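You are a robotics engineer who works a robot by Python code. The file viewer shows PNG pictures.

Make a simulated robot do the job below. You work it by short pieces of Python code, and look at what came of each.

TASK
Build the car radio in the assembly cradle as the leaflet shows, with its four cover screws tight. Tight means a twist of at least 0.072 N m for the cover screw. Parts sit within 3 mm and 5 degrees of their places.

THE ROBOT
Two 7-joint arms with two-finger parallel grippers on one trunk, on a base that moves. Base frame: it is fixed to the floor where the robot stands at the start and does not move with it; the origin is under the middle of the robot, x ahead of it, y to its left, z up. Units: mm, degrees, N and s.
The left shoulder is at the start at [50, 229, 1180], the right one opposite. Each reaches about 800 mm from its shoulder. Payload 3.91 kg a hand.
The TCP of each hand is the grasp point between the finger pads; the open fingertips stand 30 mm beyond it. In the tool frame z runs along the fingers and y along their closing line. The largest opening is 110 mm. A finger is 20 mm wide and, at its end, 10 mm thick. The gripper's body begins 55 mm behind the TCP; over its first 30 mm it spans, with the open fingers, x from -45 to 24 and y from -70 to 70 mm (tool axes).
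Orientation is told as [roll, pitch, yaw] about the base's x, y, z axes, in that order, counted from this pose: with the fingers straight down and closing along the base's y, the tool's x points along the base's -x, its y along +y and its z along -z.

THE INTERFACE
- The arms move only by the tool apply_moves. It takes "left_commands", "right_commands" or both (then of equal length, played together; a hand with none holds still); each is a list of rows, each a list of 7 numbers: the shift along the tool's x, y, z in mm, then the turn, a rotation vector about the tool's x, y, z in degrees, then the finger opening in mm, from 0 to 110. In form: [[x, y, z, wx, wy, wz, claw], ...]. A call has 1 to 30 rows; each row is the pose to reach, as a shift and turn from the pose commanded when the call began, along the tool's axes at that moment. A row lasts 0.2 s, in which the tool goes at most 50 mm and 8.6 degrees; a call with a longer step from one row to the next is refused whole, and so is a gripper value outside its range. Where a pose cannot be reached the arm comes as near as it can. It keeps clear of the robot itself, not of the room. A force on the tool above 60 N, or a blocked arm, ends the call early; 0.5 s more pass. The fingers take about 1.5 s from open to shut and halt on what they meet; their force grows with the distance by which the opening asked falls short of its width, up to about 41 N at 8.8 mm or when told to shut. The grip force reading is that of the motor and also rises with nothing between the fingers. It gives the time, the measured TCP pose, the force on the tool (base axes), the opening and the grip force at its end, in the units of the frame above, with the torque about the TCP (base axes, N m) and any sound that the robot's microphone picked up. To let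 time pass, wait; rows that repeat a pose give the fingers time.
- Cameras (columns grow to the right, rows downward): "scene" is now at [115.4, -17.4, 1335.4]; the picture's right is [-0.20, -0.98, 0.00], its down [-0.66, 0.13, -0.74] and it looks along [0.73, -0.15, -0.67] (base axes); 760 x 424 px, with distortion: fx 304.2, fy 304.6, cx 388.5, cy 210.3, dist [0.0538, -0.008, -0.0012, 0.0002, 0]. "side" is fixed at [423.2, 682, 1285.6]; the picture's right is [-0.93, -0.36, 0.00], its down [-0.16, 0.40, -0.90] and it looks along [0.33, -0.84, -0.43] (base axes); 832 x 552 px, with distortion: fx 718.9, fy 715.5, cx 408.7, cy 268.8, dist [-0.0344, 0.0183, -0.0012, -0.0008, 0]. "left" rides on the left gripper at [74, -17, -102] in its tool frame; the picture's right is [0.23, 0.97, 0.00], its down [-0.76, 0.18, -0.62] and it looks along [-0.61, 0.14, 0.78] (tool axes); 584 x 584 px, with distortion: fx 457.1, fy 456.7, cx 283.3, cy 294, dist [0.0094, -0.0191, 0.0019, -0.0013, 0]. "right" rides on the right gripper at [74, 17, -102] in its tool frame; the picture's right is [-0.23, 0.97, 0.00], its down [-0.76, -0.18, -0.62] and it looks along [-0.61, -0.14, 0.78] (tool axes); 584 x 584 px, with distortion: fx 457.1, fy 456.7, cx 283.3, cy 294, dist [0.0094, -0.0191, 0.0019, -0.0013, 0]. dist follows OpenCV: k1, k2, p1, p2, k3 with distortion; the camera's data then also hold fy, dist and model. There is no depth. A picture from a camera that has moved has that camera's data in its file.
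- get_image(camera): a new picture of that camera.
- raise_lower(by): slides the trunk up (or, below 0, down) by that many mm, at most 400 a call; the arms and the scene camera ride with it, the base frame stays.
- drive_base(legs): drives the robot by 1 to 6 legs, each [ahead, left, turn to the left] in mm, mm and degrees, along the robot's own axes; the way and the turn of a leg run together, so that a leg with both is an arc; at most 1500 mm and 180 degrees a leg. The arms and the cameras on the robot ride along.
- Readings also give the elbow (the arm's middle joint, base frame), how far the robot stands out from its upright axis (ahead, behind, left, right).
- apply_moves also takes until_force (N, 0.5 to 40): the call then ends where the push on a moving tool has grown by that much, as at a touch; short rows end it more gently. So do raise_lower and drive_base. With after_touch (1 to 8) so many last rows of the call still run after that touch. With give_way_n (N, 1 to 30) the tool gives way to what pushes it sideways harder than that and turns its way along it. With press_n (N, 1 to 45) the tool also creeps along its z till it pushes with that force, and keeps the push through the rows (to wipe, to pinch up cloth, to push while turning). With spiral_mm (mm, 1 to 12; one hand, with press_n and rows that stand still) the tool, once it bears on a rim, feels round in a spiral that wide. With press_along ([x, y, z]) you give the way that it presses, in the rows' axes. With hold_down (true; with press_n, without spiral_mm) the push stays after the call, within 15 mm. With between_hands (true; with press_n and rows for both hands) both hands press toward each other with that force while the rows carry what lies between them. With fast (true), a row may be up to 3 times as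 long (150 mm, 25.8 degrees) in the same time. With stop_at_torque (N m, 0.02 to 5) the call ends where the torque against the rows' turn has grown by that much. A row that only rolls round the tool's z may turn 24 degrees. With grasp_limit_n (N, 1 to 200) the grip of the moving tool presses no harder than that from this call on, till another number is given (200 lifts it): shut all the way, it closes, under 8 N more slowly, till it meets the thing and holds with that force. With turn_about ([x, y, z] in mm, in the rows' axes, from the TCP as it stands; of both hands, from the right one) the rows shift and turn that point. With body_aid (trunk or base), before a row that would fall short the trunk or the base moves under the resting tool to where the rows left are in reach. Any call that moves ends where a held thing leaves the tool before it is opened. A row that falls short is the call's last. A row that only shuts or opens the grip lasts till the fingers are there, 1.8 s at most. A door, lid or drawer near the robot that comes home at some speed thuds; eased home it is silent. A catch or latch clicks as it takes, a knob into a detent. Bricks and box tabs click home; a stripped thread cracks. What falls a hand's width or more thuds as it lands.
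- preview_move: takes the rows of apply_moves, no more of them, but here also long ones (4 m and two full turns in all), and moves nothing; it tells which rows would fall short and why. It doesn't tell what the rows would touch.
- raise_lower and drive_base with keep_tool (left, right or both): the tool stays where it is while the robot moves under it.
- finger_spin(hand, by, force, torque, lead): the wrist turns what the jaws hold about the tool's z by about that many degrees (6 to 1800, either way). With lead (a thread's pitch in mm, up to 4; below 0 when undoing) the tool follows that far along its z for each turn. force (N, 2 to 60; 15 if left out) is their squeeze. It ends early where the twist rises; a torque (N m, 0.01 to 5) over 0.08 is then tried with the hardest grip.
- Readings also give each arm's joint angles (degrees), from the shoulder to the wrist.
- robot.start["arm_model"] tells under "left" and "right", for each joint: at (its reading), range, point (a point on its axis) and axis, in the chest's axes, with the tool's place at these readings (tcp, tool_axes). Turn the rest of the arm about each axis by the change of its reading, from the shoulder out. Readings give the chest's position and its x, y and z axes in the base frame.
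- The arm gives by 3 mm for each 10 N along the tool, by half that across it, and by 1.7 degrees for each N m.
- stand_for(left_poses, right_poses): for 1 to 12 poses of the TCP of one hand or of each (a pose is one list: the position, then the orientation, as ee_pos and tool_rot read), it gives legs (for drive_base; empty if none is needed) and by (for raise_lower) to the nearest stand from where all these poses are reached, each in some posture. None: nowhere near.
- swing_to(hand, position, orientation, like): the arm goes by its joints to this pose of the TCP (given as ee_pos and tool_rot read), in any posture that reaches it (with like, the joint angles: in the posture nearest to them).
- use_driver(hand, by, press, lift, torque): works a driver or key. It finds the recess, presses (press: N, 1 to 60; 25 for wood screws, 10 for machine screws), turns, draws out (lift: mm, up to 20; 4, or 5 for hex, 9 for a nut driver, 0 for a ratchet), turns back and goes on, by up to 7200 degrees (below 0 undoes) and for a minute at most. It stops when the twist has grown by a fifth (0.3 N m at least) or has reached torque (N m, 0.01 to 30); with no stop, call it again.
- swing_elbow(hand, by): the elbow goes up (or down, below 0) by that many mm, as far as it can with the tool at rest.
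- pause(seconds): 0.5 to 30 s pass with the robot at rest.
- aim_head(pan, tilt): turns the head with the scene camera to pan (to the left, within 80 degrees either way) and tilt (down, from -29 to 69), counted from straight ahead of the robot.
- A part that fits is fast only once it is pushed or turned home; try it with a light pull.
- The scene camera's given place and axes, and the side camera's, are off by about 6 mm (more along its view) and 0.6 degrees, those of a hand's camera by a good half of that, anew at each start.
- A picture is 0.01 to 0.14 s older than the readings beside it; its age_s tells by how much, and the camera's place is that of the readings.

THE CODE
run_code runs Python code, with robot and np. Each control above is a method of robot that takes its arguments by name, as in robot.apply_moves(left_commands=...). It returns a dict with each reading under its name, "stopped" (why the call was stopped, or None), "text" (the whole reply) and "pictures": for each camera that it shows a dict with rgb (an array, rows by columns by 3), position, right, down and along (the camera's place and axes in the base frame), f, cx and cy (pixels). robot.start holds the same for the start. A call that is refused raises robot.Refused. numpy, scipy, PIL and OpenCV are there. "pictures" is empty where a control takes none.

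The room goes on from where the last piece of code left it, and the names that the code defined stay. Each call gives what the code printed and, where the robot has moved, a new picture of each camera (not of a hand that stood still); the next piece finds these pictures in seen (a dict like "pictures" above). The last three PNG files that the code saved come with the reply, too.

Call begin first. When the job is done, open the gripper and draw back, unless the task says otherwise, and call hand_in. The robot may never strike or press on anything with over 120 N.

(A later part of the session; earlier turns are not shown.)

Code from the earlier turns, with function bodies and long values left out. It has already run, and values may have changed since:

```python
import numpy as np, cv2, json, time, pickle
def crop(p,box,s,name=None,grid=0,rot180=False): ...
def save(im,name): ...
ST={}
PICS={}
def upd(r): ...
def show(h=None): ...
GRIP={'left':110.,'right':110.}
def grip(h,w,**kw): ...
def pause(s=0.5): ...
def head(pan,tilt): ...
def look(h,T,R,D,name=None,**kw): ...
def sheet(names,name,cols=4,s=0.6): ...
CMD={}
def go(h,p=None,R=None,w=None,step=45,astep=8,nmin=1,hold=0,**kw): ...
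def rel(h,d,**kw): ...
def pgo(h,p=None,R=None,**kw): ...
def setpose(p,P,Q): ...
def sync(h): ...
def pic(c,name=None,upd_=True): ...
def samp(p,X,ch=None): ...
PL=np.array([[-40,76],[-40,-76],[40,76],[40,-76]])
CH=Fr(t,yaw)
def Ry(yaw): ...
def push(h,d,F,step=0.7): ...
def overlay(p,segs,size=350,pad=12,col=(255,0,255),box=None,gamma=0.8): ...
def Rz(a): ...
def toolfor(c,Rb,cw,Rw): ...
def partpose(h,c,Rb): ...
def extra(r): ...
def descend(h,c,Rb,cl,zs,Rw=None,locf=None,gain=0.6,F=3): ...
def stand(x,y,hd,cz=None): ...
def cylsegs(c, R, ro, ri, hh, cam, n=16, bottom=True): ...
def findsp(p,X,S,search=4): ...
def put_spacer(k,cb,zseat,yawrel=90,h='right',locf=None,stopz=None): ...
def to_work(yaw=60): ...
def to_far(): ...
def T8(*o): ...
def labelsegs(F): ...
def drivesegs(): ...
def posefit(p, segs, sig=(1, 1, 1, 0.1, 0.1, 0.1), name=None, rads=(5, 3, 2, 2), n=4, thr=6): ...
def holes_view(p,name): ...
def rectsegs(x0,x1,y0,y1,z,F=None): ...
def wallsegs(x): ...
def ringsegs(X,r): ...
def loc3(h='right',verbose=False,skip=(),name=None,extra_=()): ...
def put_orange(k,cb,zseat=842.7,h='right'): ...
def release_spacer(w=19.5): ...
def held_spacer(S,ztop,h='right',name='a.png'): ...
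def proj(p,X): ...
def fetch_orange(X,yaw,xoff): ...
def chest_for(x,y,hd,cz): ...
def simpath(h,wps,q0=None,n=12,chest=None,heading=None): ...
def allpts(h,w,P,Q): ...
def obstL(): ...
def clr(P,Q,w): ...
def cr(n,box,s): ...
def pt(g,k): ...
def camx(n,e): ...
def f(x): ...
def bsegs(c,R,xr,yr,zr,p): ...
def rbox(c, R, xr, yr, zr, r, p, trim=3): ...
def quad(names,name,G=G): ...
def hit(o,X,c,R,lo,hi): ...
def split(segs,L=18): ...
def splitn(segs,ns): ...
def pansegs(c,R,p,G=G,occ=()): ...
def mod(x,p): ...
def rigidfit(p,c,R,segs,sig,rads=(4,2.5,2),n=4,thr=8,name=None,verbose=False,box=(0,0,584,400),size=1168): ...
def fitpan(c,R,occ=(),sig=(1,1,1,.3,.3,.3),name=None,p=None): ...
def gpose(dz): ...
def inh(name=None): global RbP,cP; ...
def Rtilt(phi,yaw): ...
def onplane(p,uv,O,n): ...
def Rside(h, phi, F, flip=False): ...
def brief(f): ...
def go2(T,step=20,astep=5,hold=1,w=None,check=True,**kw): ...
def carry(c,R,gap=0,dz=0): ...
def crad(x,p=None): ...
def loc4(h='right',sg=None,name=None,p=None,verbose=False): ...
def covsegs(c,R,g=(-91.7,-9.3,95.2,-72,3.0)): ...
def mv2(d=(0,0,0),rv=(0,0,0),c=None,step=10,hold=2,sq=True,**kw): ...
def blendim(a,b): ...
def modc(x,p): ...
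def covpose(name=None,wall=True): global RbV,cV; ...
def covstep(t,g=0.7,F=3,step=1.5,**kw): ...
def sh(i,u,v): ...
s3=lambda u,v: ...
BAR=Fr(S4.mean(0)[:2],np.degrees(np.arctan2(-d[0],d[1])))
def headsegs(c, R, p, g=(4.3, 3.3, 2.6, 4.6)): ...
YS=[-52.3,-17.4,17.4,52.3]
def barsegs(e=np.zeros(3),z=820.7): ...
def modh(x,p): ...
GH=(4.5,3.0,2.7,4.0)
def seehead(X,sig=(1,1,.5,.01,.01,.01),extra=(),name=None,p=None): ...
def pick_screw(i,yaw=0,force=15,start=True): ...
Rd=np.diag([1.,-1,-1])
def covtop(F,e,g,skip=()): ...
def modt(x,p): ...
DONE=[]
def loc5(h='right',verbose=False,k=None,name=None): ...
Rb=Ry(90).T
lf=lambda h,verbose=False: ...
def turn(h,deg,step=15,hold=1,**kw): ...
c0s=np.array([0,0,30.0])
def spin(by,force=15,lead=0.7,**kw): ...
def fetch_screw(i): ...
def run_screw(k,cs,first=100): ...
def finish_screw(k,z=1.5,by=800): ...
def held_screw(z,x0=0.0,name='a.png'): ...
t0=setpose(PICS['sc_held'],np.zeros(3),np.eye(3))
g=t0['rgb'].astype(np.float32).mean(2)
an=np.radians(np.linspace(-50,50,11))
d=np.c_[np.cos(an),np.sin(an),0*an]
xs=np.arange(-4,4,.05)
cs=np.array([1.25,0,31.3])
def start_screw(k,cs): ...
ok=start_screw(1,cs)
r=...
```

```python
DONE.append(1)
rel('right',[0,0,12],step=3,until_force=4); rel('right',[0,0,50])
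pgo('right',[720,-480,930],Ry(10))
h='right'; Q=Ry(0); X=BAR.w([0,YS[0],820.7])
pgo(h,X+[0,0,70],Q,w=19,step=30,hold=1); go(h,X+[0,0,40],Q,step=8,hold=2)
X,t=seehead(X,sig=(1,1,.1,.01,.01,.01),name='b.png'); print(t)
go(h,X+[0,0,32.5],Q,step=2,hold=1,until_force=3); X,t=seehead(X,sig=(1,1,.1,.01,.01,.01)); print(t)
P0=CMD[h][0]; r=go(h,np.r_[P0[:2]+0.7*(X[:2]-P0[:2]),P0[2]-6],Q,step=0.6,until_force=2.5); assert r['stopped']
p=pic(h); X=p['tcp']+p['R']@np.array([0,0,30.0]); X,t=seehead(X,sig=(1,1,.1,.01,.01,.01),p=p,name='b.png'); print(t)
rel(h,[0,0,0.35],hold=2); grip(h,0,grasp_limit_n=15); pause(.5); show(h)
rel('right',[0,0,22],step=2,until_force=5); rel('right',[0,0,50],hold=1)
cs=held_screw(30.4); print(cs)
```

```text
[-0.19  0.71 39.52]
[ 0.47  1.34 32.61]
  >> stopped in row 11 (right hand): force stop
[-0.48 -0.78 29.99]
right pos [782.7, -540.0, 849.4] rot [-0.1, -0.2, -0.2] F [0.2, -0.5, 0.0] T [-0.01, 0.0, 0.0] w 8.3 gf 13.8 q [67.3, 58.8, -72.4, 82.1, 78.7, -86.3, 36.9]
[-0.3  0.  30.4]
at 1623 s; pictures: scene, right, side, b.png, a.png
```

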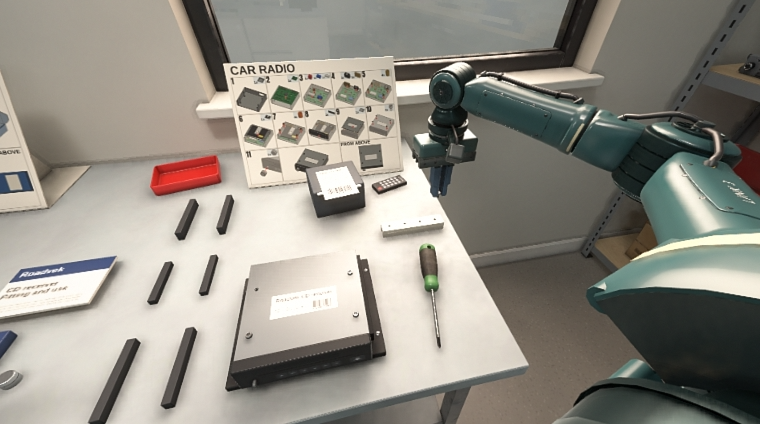

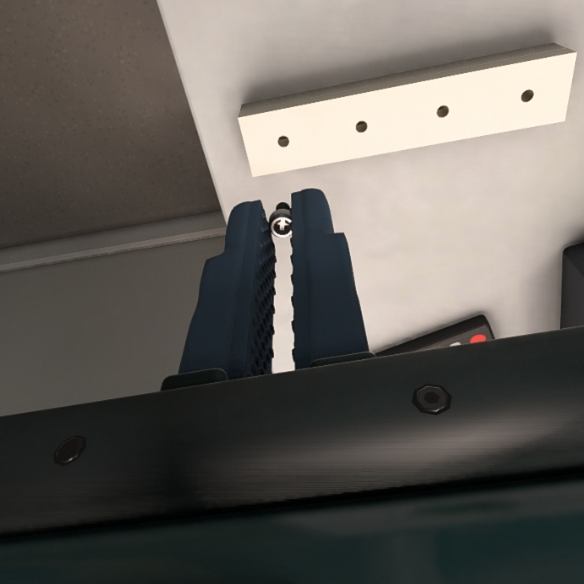

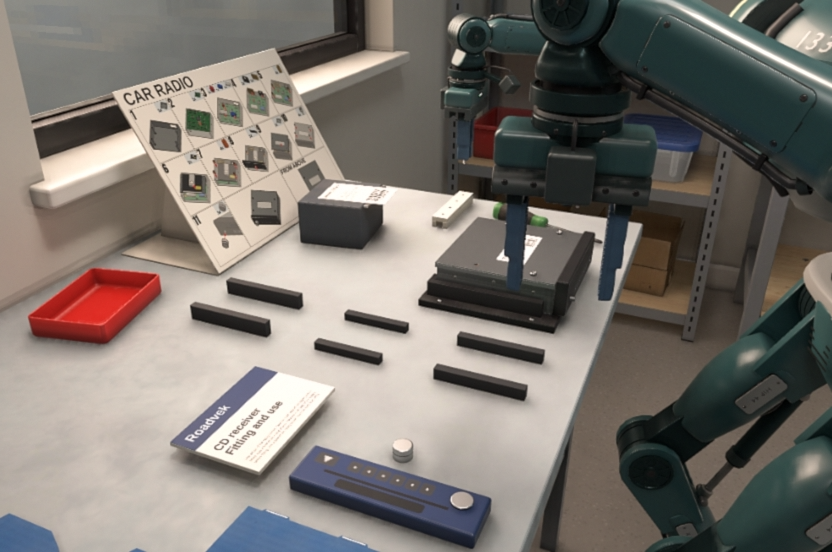

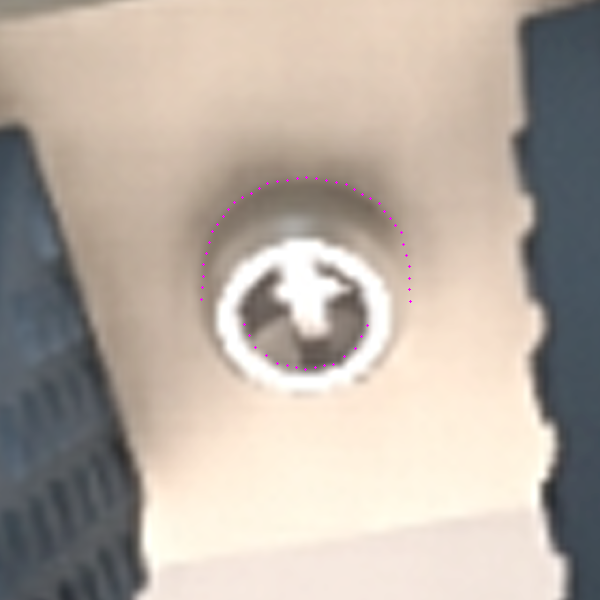

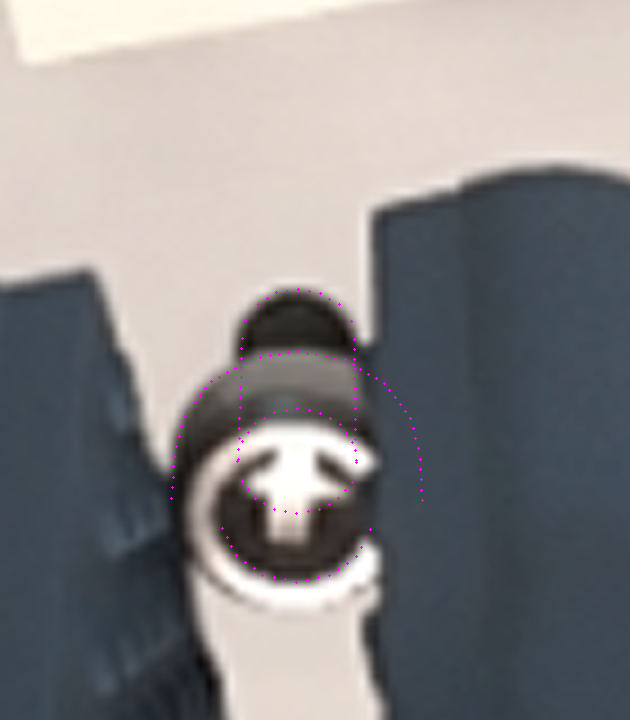

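```python
pgo('right',[680,-330,945],Ry(60))
ok=start_screw(2,cs); print(ok)
if ok:
    r=run_screw(2,cs,first=120)
    if not r['stopped']:
        rel('right',[0,0,1.2],hold=1); yw=ST['right_tool_rot'][2]
        if abs(yw-88)>3: turn('right',yw-88,step=22); sync('right')
        loc5(k=2); r=finish_screw(2)
```

```text
fit [ 1.39 -0.61  0.01  0.01  0.01 -0.17] n 48 med px 0.22
  z 24 part [-1.14  0.21 23.8 ] [-0.05  0.29  0.04] [-0.9, 0.4, 0.3]
  z 16 part [-0.31  0.14 15.76] [-0.02  0.31  0.03] [0.8, 0.4, 0.7]
  z 12.5 part [ 0.61 -0.01 12.37] [-0.03  0.31  0.04] [0.2, -0.5, -0.3]
  z 11 part [ 0.48  0.1  11.11] [-0.06  0.31  0.06] [-0.3, 0.5, -0.5]
  z 9 part [-0.47  0.28  8.8 ] [-0.07  0.33  0.07] [-0.7, 0.3, 0.0]
  z 6.5 part [0.24 0.25 6.92] [-0.1   0.34  0.08] [-0.5, -0.2, -0.1]
  >> stopped in row 8 (right hand): force stop
   push -> [653.1, -177.4, 894.1] [0.2, 1.3, 0.5] [0.01, -0.02, 0.02] w 8.3
first stop [-0.21  0.42  3.07]
True
right pos [653.7, -179.1, 893.8] rot [0.1, 0.0, -32.3] F [-0.2, -0.5, 1.0] T [-0.01, 0.0, -0.02] w 8.3 gf 13.4 q [68.0, 11.0, -68.0, 85.2, 66.3, -104.5, 114.2]
turned [ 0.17 -0.    1.96]
right pos [653.4, -178.4, 892.4] rot [0.2, 0.0, 88.1] F [0.5, -0.7, 0.1] T [0.01, -0.02, 0.02] w 16.9 gf 0.2 q [77.4, 13.5, -80.4, 85.1, 77.3, -95.4, -3.1]
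  z 3.2 part [ 0.04 -0.74  3.2 ] [-0.06  0.14  0.3 ] [-1.0, 0.0, -0.4]
  z 3.2 part [0.38 0.29 3.1 ] [-0.04  0.17  0.28] [0.0, 0.6, 1.0]
  >> fingers rolled: 966.0 | strokes: 8 | stopped: the twist at the wrist rose to the torque asked for
right pos [651.9, -177.7, 890.5] rot [-0.3, -0.3, 71.0] F [0.2, 0.2, 0.7] T [0.02, -0.03, 0.01] w 14.9 gf 0.1 q [66.5, 10.6, -66.3, 85.6, 64.2, -105.5, 10.5]
the twist at the wrist rose to the torque asked for
tips [-0.31 -0.04 -0.3 ]
head [-0.04  0.02  0.36]
at 1701 s; pictures: scene, right, side, b.png, c.png
```

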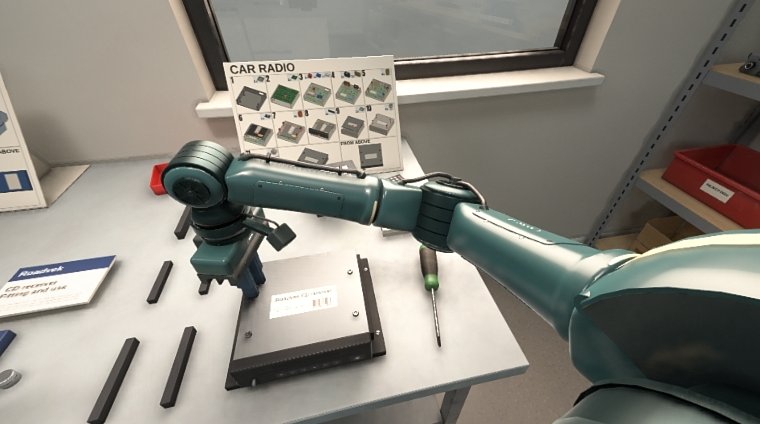

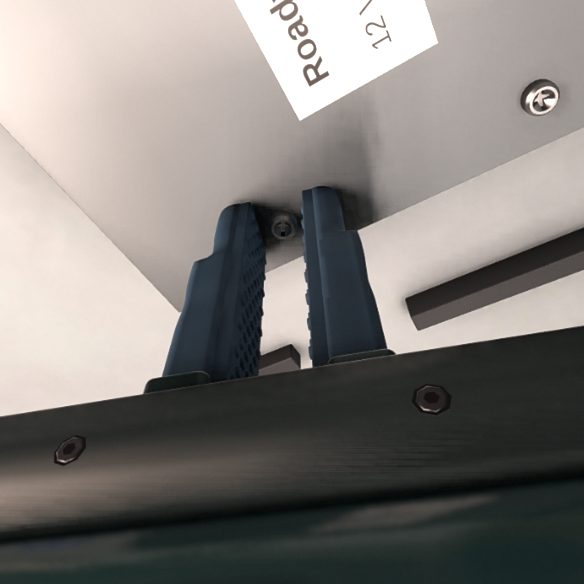

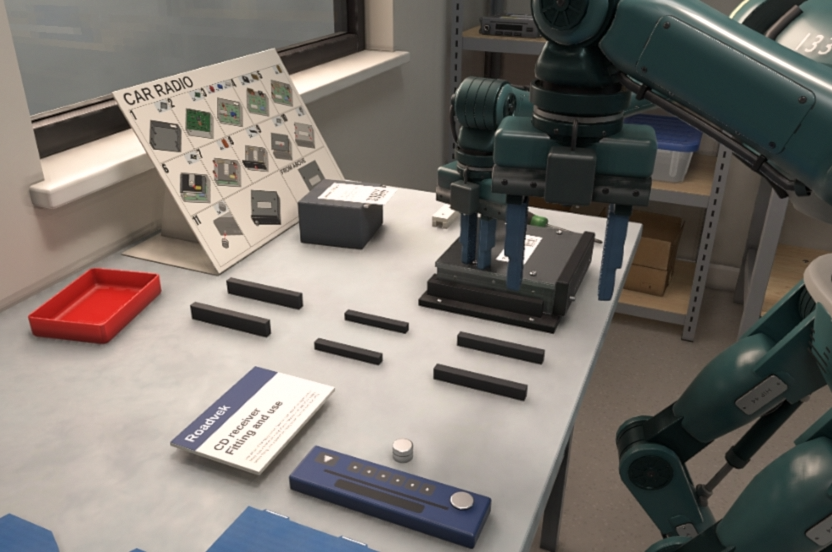

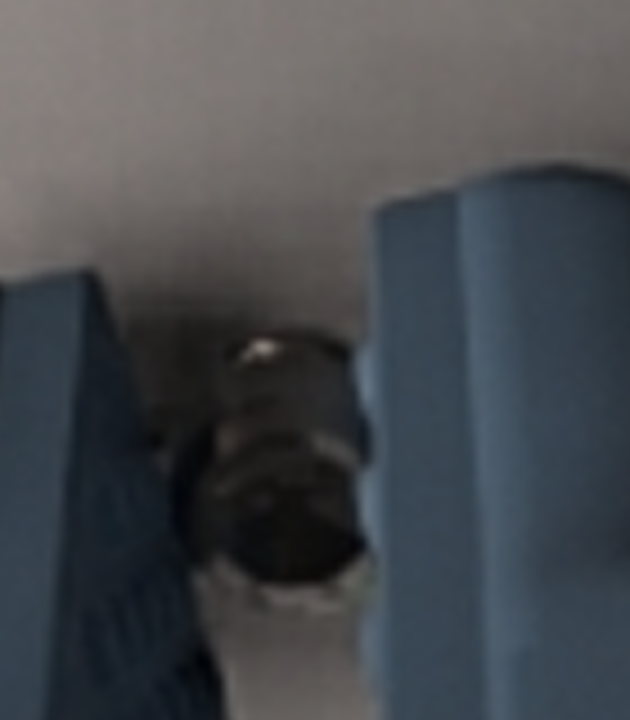

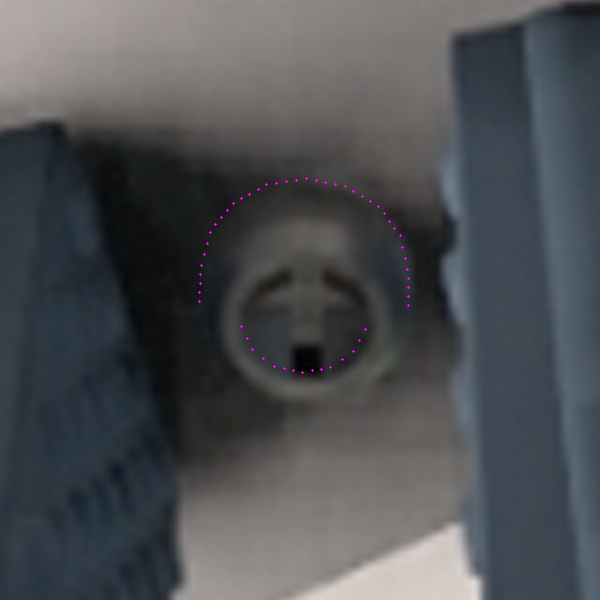

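```python
rel('right',[0,0,1.5],hold=1); yw=ST['right_tool_rot'][2]; turn('right',yw-88,step=22); sync('right'); loc5(k=2); r=finish_screw(2)
```

```text
right pos [652.2, -178.3, 892.2] rot [-0.5, -0.3, 88.1] F [0.8, 0.9, -0.2] T [0.01, 0.01, -0.02] w 15.0 gf 0.0 q [71.2, 12.3, -72.3, 85.7, 69.9, -101.2, -4.6]
  z 1.5 part [0.13 0.05 1.31] [ 0.15 -0.3   0.4 ] [0.4, -0.5, 0.3]
  >> fingers rolled: 367.0 | strokes: 5 | stopped: the twist at the wrist rose to the torque asked for
right pos [654.8, -178.6, 891.0] rot [0.2, -0.2, 126.7] F [0.6, 0.3, 0.1] T [0.01, -0.01, 0.0] w 15.0 gf 0.0 q [71.0, 11.9, -71.8, 84.9, 70.0, -101.8, -43.7]
the twist at the wrist rose to the torque asked for
tips [0.02 0.2  0.1 ]
head [-0.01  0.    0.33]
at 1733 s; pictures: scene, right, side, c.png
```

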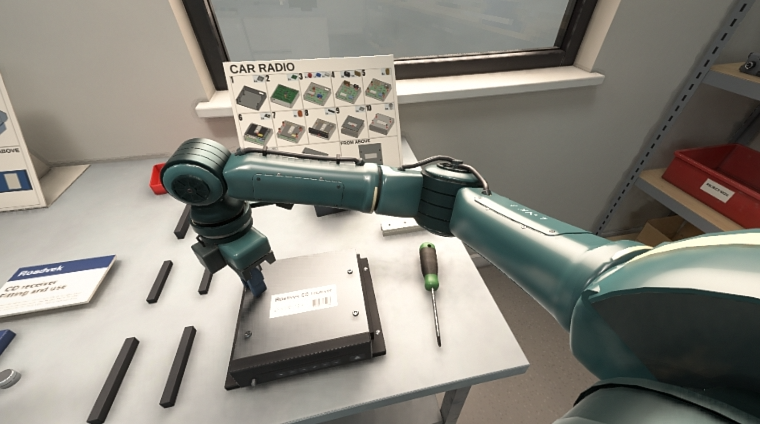

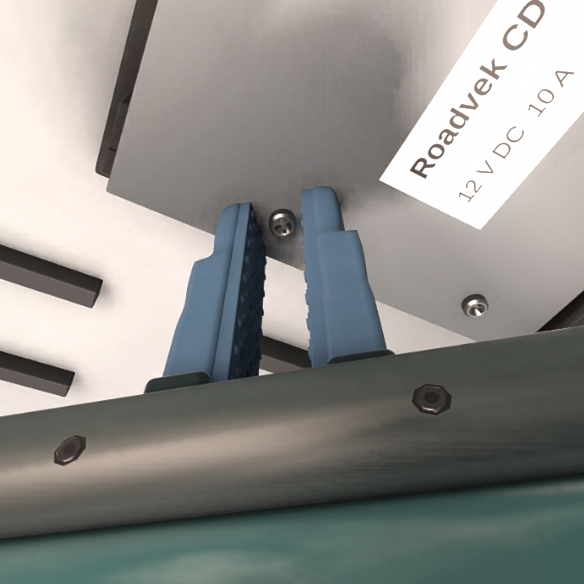

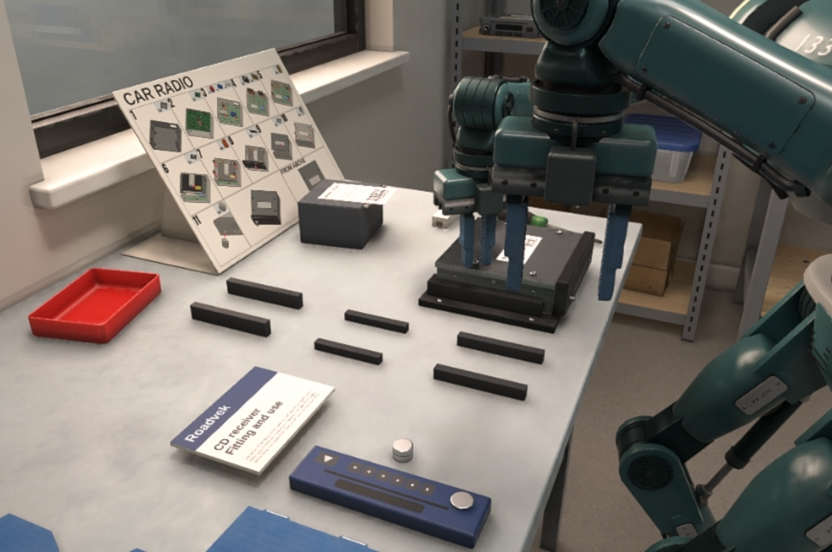

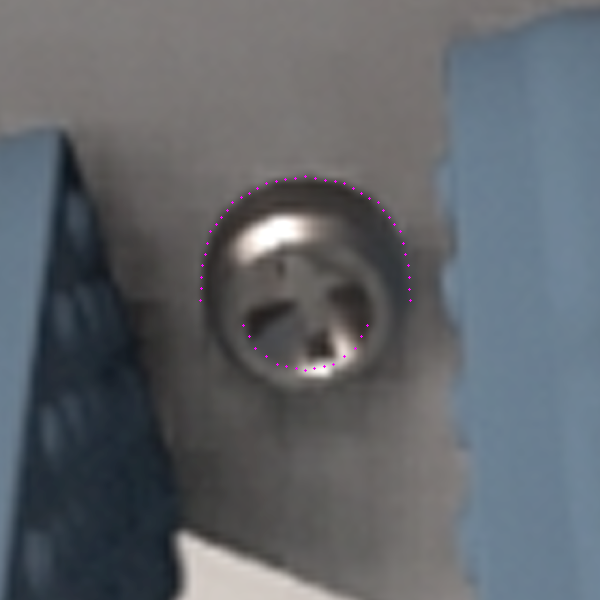

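```python
rel('right',[0,0,1.0],hold=1); yw=ST['right_tool_rot'][2]; turn('right',yw-88,step=22); sync('right'); loc5(k=2)
def torque(n=12,dt=0.5):
    T=[];F=[]
    for i in range(n):
        pause(dt); T.append(ST['right_wrist_torque'][2]); F.append(ST['right_mean force'])
    return np.mean(T),np.std(T)/np.sqrt(n),np.mean(F,0)
print(torque(20))
r=robot.get_image(camera='right'); print(r['text'][:400]); print([k for k in r if k!='pictures'])
```

```text
right pos [654.9, -178.8, 891.1] rot [0.2, 0.0, 87.9] F [0.0, -0.1, -0.5] T [-0.02, -0.01, 0.02] w 15.0 gf 0.0 q [70.8, 11.9, -71.5, 85.1, 69.8, -101.9, -4.9]
(np.float64(0.0024999999999999996), np.float64(0.005471517157059822), array([ 0.07,  0.03, -0.01]))
taken
['stopped', 'text', 'taken']
at 1745 s; pictures: scene, right, side
```

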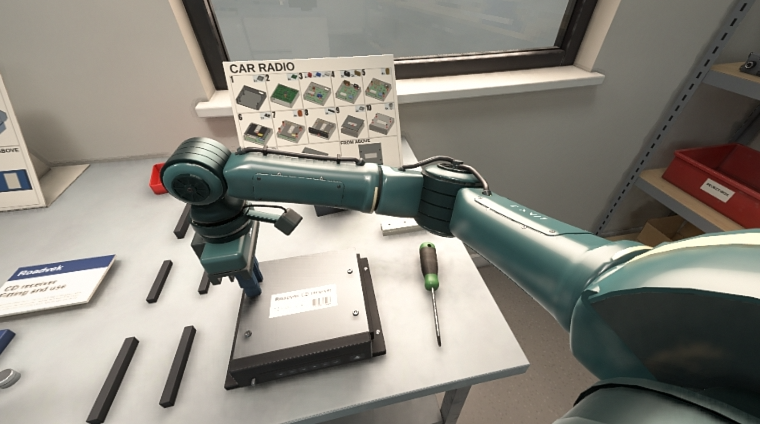

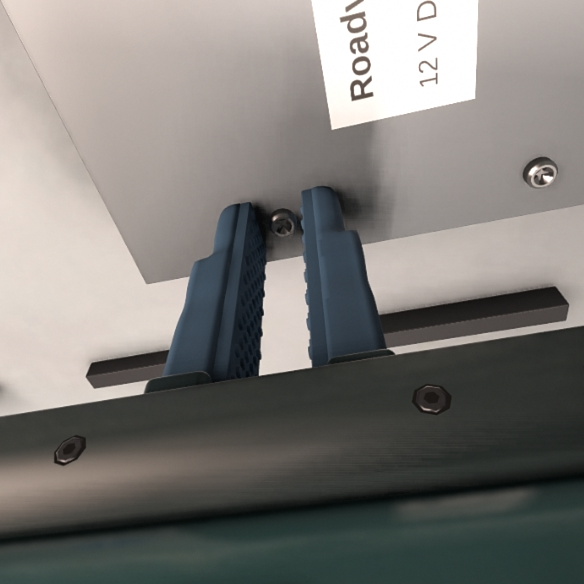

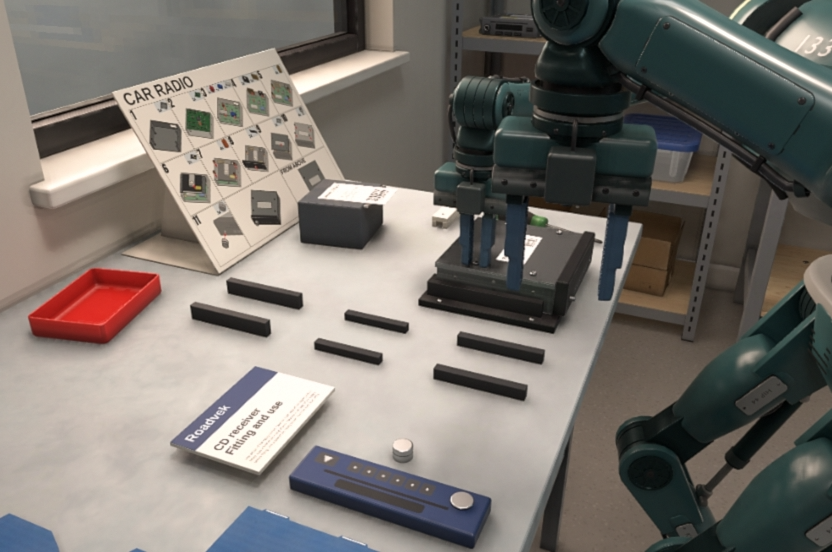

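```python
k=2; cl=np.array([*PL[k],861.2],float); lf=lambda h,verbose=False: loc5(h,k=k)
for it in range(4):
    q,r=descend('right',c0s,Rb,cl,[1.0],locf=lf,F=2.5,gain=0.7); e=partpose('right',c0s,Rb)[0]-cl
    if np.hypot(*e[:2])<0.5 and .6<e[2]<1.4: break
ims=[np.array(crop(q,(262,202,304,244),8))]
grip('right',0,grasp_limit_n=40); print(ST['right_width'],ST['right_gripper_force'],torque(8)); ims.append(np.array(crop(pic('right'),(262,202,304,244),8)))
tot=0
for i in range(5):
    r=robot.apply_moves(right_commands=[[0,0,0,0,0,a,0] for a in(1,2,3,4)]); upd(r); extra(r); tot+=4; t0=ST['right_wrist_torque'][2]
    m,s,F=torque(10); print(tot,'yaw',ST['right_tool_rot'][2],'first',t0,'T',round(m,3),round(s,3),F.round(1))
    if abs(m)>0.085: break
CMD.pop('right',None); ims.append(np.array(crop(pic('right'),(262,202,304,244),8))); save(np.hstack(ims),'a.png')
```

```text
z 1.0 part [-0.12 -0.02  1.5 ] [-0.02  0.14  0.52] [-0.8, -0.3, -0.2]
  z 1.0 part [-0.1   0.02  1.71] [-0.06  0.16  0.09] [-0.6, 0.7, -0.5]
  z 1.0 part [-0.25  0.05  0.65] [-0.04  0.18  0.07] [0.2, 0.3, 0.0]
7.3 41.2 (np.float64(0.00875), np.float64(0.006480137922914912), array([-0.54, -0.06,  0.22]))
4 yaw 83.7 first 0.08 T 0.011 0.006 [-2.8  0.5 -0. ]
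8 yaw 79.4 first 0.07 T 0.004 0.004 [-0.2 -0.  -0.1]
12 yaw 75.4 first -0.02 T 0.015 0.009 [0.1 0.1 0.1]
16 yaw 71.4 first -0.01 T 0.002 0.01 [-0.1 -0.1 -0.7]
20 yaw 67.4 first 0.06 T -0.012 0.01 [-0.7  0.2 -0. ]
at 1783 s; pictures: scene, right, side, a.png
```

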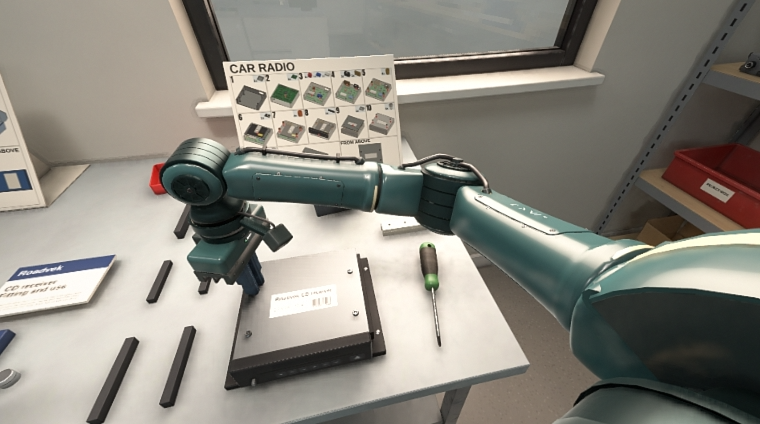

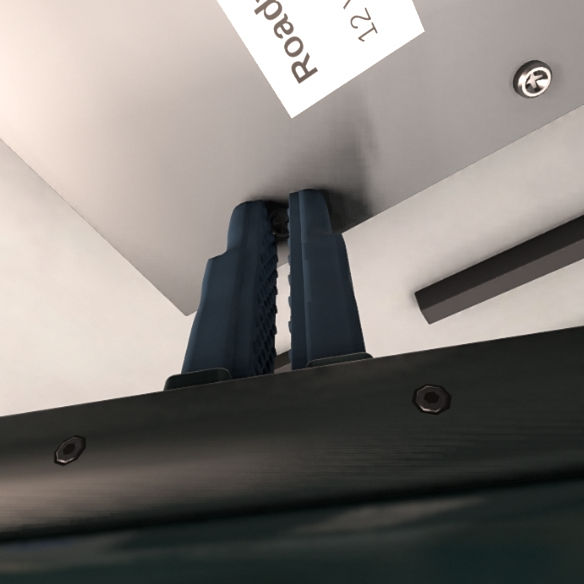

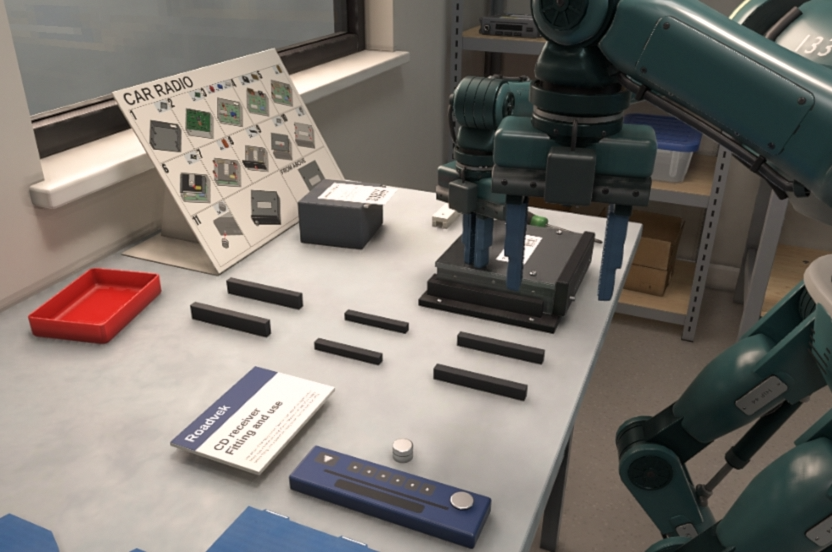

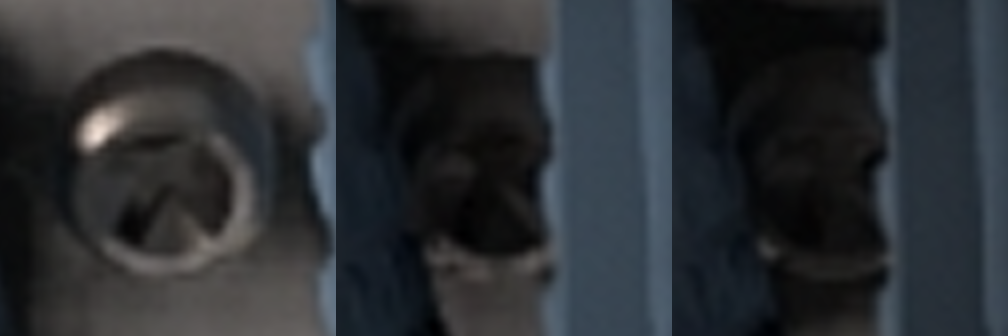

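```python
grip('right',15); yw=ST['right_tool_rot'][2]; turn('right',yw-88,step=22); sync('right'); q=loc5(k=2)
def gam(a): a=np.array(a).astype(np.float32); return (255*(a/max(a.max(),1))**0.7).astype(np.uint8)
save(np.hstack([gam(ims[0]),gam(crop(q,(262,202,304,244),8))]),'a.png')
```

```text
right pos [652.0, -177.6, 891.0] rot [0.1, 0.1, 88.4] F [-0.4, -1.3, -0.1] T [0.0, -0.02, 0.0] w 15.0 gf 0.1 q [73.2, 12.5, -75.0, 85.0, 72.5, -99.5, -4.5]
at 1785 s; pictures: scene, right, side, a.png
```

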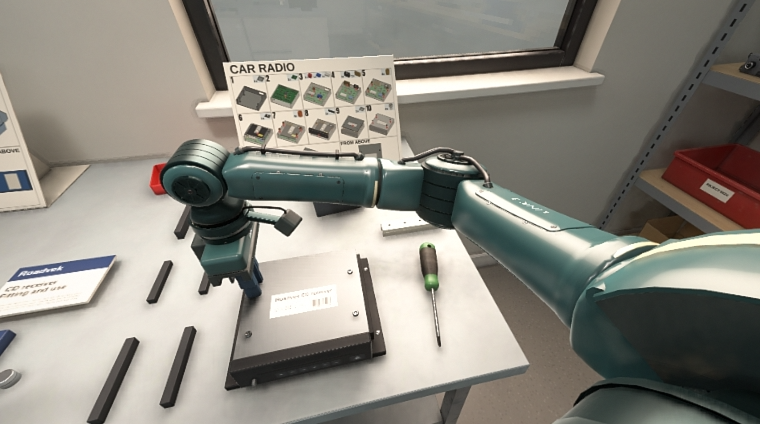

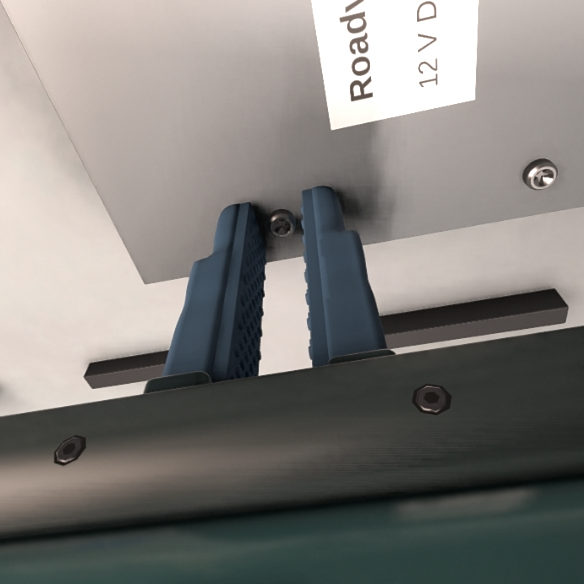

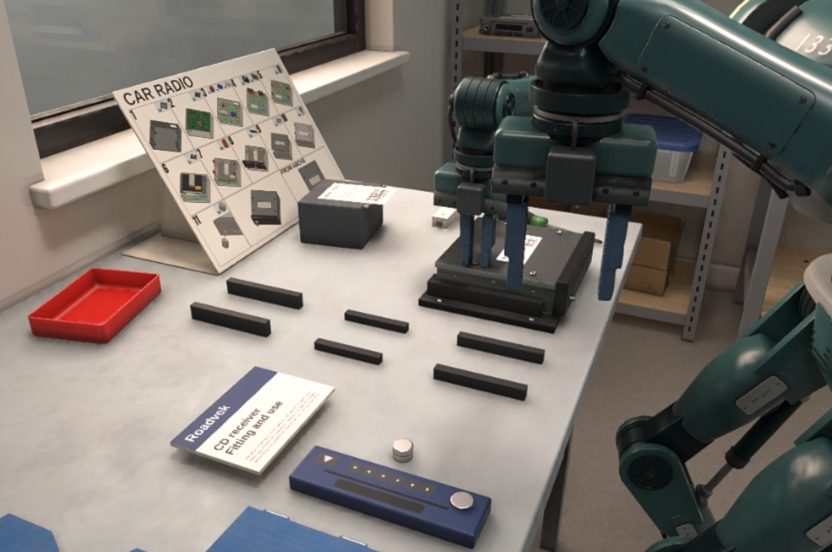

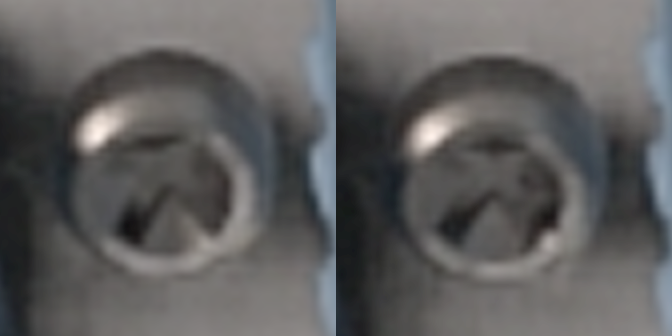

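```python
def gauge(T,deg=12,step=1.0,sign=1):
    y0=ST['right_tool_rot'][2]; j0=ST['right_joint angles'][6]; n=int(deg/step)
    r=robot.apply_moves(right_commands=[[0,0,0,0,0,sign*step*(i+1),GRIP['right']] for i in range(n)],stop_at_torque=T); upd(r); CMD.pop('right',None)
    d=(y0-ST['right_tool_rot'][2]+180)%360-180
    snd=[l for l in r['text'].split('\n') if 'sound' in l or 'heard' in l or 'crack' in l]
    print('  limit',T,'turned',round(d,1),'stop:',(r['stopped'] or '-')[:75],'Tz',ST['right_wrist_torque'][2],'F',ST['right_ft_force'],snd); pause(0.7); return d,bool(r['stopped'])
for T in(0.05,0.03): gauge(T,deg=20); turn('right',ST['right_tool_rot'][2]-88)
sync('right'); loc5(k=2)
for it in range(4):
    q,r=descend('right',c0s,Rb,cl,[1.0],locf=lf,F=2.5,gain=0.7); e=partpose('right',c0s,Rb)[0]-cl
    if np.hypot(*e[:2])<0.5 and .6<e[2]<1.4: break
grip('right',0,grasp_limit_n=40); pause(1)
for T in(0.04,0.05,0.06,0.07): 
    d,s=gauge(T,deg=8)
    if not s: break
```

```text
limit 0.05 turned 20.0 stop: - Tz 0.0 F [0.1, -0.9, 0.4] []
right pos [651.8, -178.0, 891.2] rot [0.0, 0.1, 87.9] F [0.3, -0.1, 0.2] T [-0.04, -0.01, 0.01] w 15.0 gf 0.0 q [72.7, 12.5, -74.3, 85.3, 71.9, -99.9, -4.0]
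  limit 0.03 turned 19.9 stop: - Tz 0.01 F [0.3, 0.4, -0.1] []
right pos [652.0, -177.6, 891.0] rot [0.0, 0.1, 87.7] F [-0.7, 0.2, 0.0] T [-0.01, 0.01, -0.02] w 15.0 gf 0.0 q [73.5, 12.5, -75.0, 85.1, 72.7, -99.6, -3.8]
  z 1.0 part [ 0.37 -0.06  1.32] [-0.2   0.03  0.31] [0.0, -0.3, 0.1]
  limit 0.04 turned 0.1 stop: stopped in row 2 (right hand): the torque grew by the amount asked; the com Tz 0.04 F [0.2, -0.1, 0.0] []
  limit 0.05 turned 1.7 stop: stopped in row 3 (right hand): the torque grew by the amount asked; the com Tz -0.01 F [0.3, -0.8, 0.3] []
  limit 0.06 turned 5.6 stop: stopped in row 8 (right hand): the torque grew by the amount asked; the com Tz 0.02 F [1.2, 0.0, -0.5] []
  limit 0.07 turned 7.9 stop: - Tz 0.07 F [-0.9, 0.3, 0.4] []
at 1809 s; pictures: scene, right, side
```

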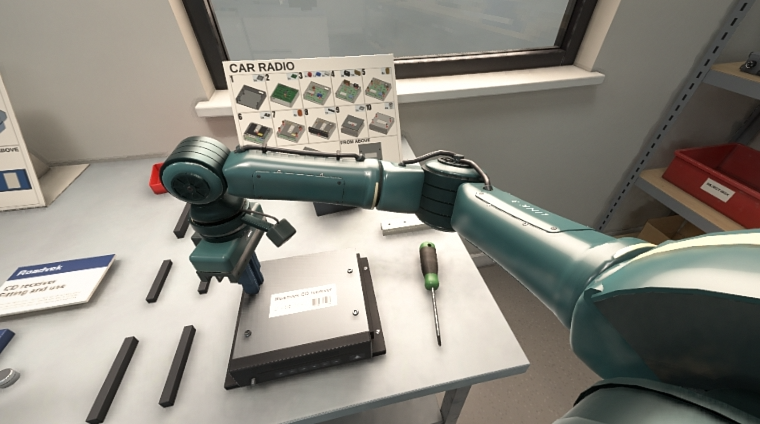

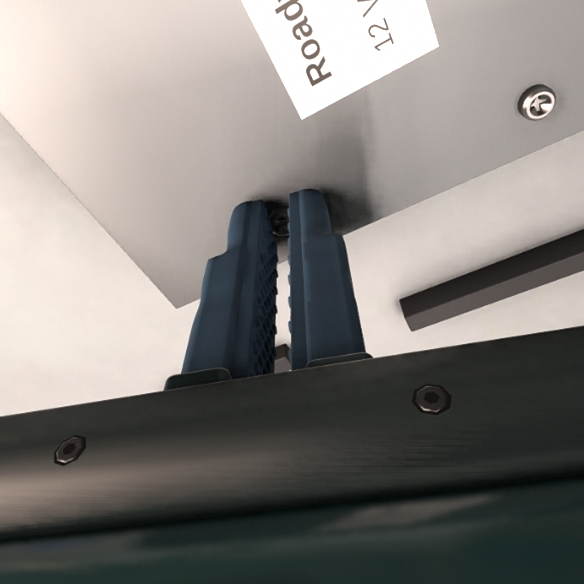

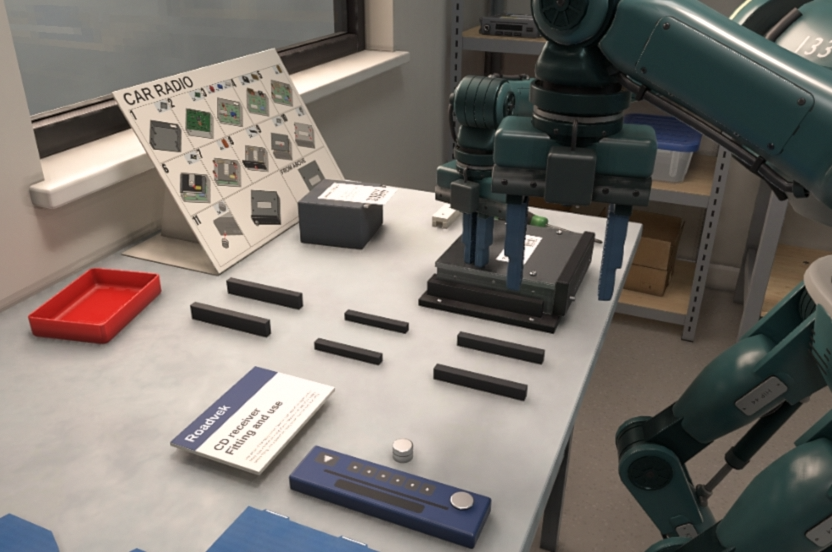

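```python
for T in(0.07,0.08):
    d,s=gauge(T,deg=20)
    if not s: break
yw=ST['right_tool_rot'][2]; print('total since the last picture',88-yw)
prevq=q
grip('right',15); turn('right',yw-88,step=22); sync('right'); q=loc5(k=2)
save(np.hstack([gam(ims[0]),gam(crop(prevq,(262,202,304,244),8)),gam(crop(q,(262,202,304,244),8))]),'a.png')
```

```text
limit 0.07 turned 19.7 stop: - Tz 0.02 F [0.6, 0.0, -0.2] []
total since the last picture 35.3
right pos [652.9, -178.1, 891.3] rot [0.3, 0.1, 87.8] F [-1.0, 0.5, 0.7] T [0.01, 0.0, -0.02] w 15.3 gf 0.0 q [72.7, 12.4, -73.6, 85.1, 72.0, -100.6, -4.1]
at 1816 s; pictures: scene, right, side, a.png
```

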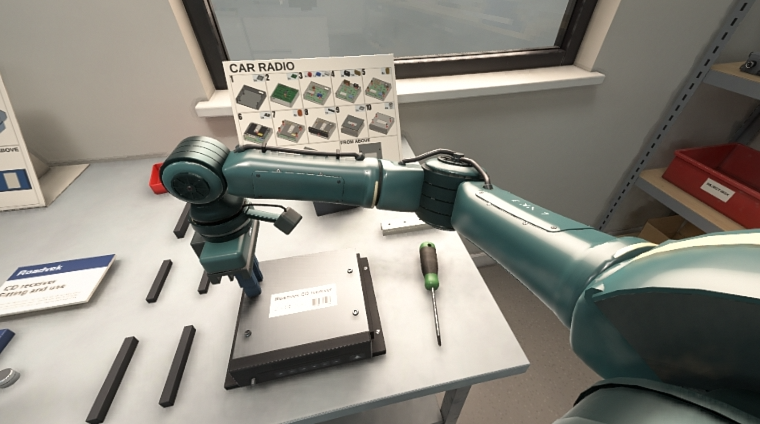

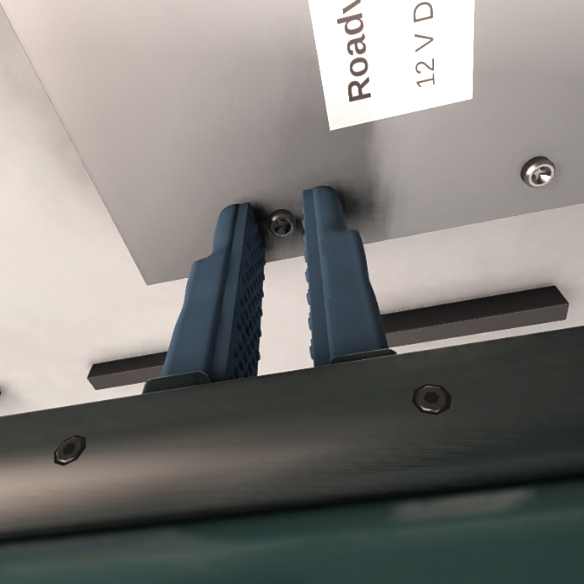

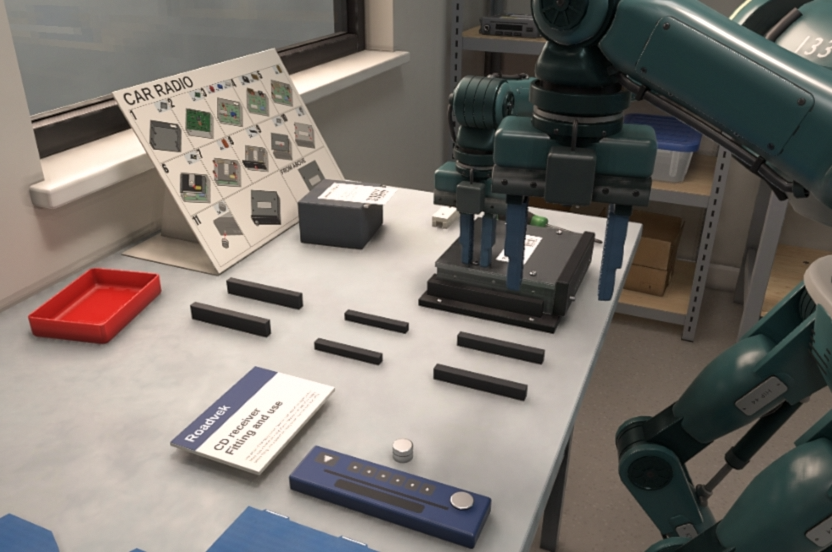

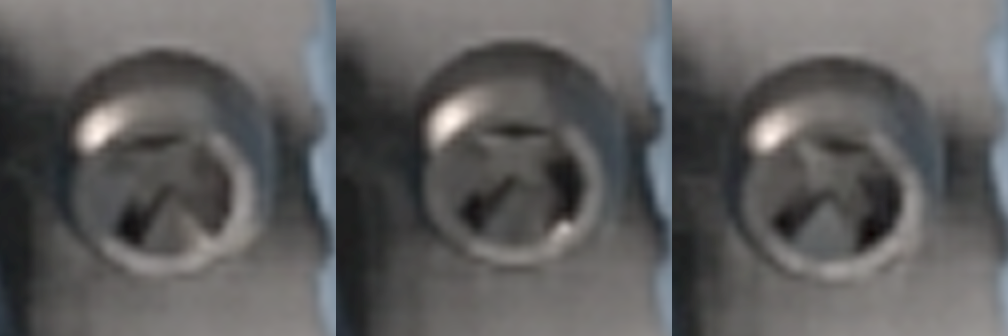

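```python
rel('right',[0,0,12],step=3,until_force=4); rel('right',[0,0,60]); grip('right',100)
stand(150,-330,15); head(-30,40)
look('right',np.array([600,-482,812.]),[0,0,75],230,'sd2'); look('right',np.array([670,-495,815.]),[0,0,130],230,'sd3'); look('right',np.array([620,-485,812.]),[0,0,30],250,'sd4')
sheet(['sd0','sd1','sd2','sd3','sd4'],'a.png',cols=3,s=0.9)
```

```text
base [142.3, -331.7, 15.0] chest [147.9, -334.3, 1120.4]
at 1831 s; pictures: scene, right, left, side, a.png
```

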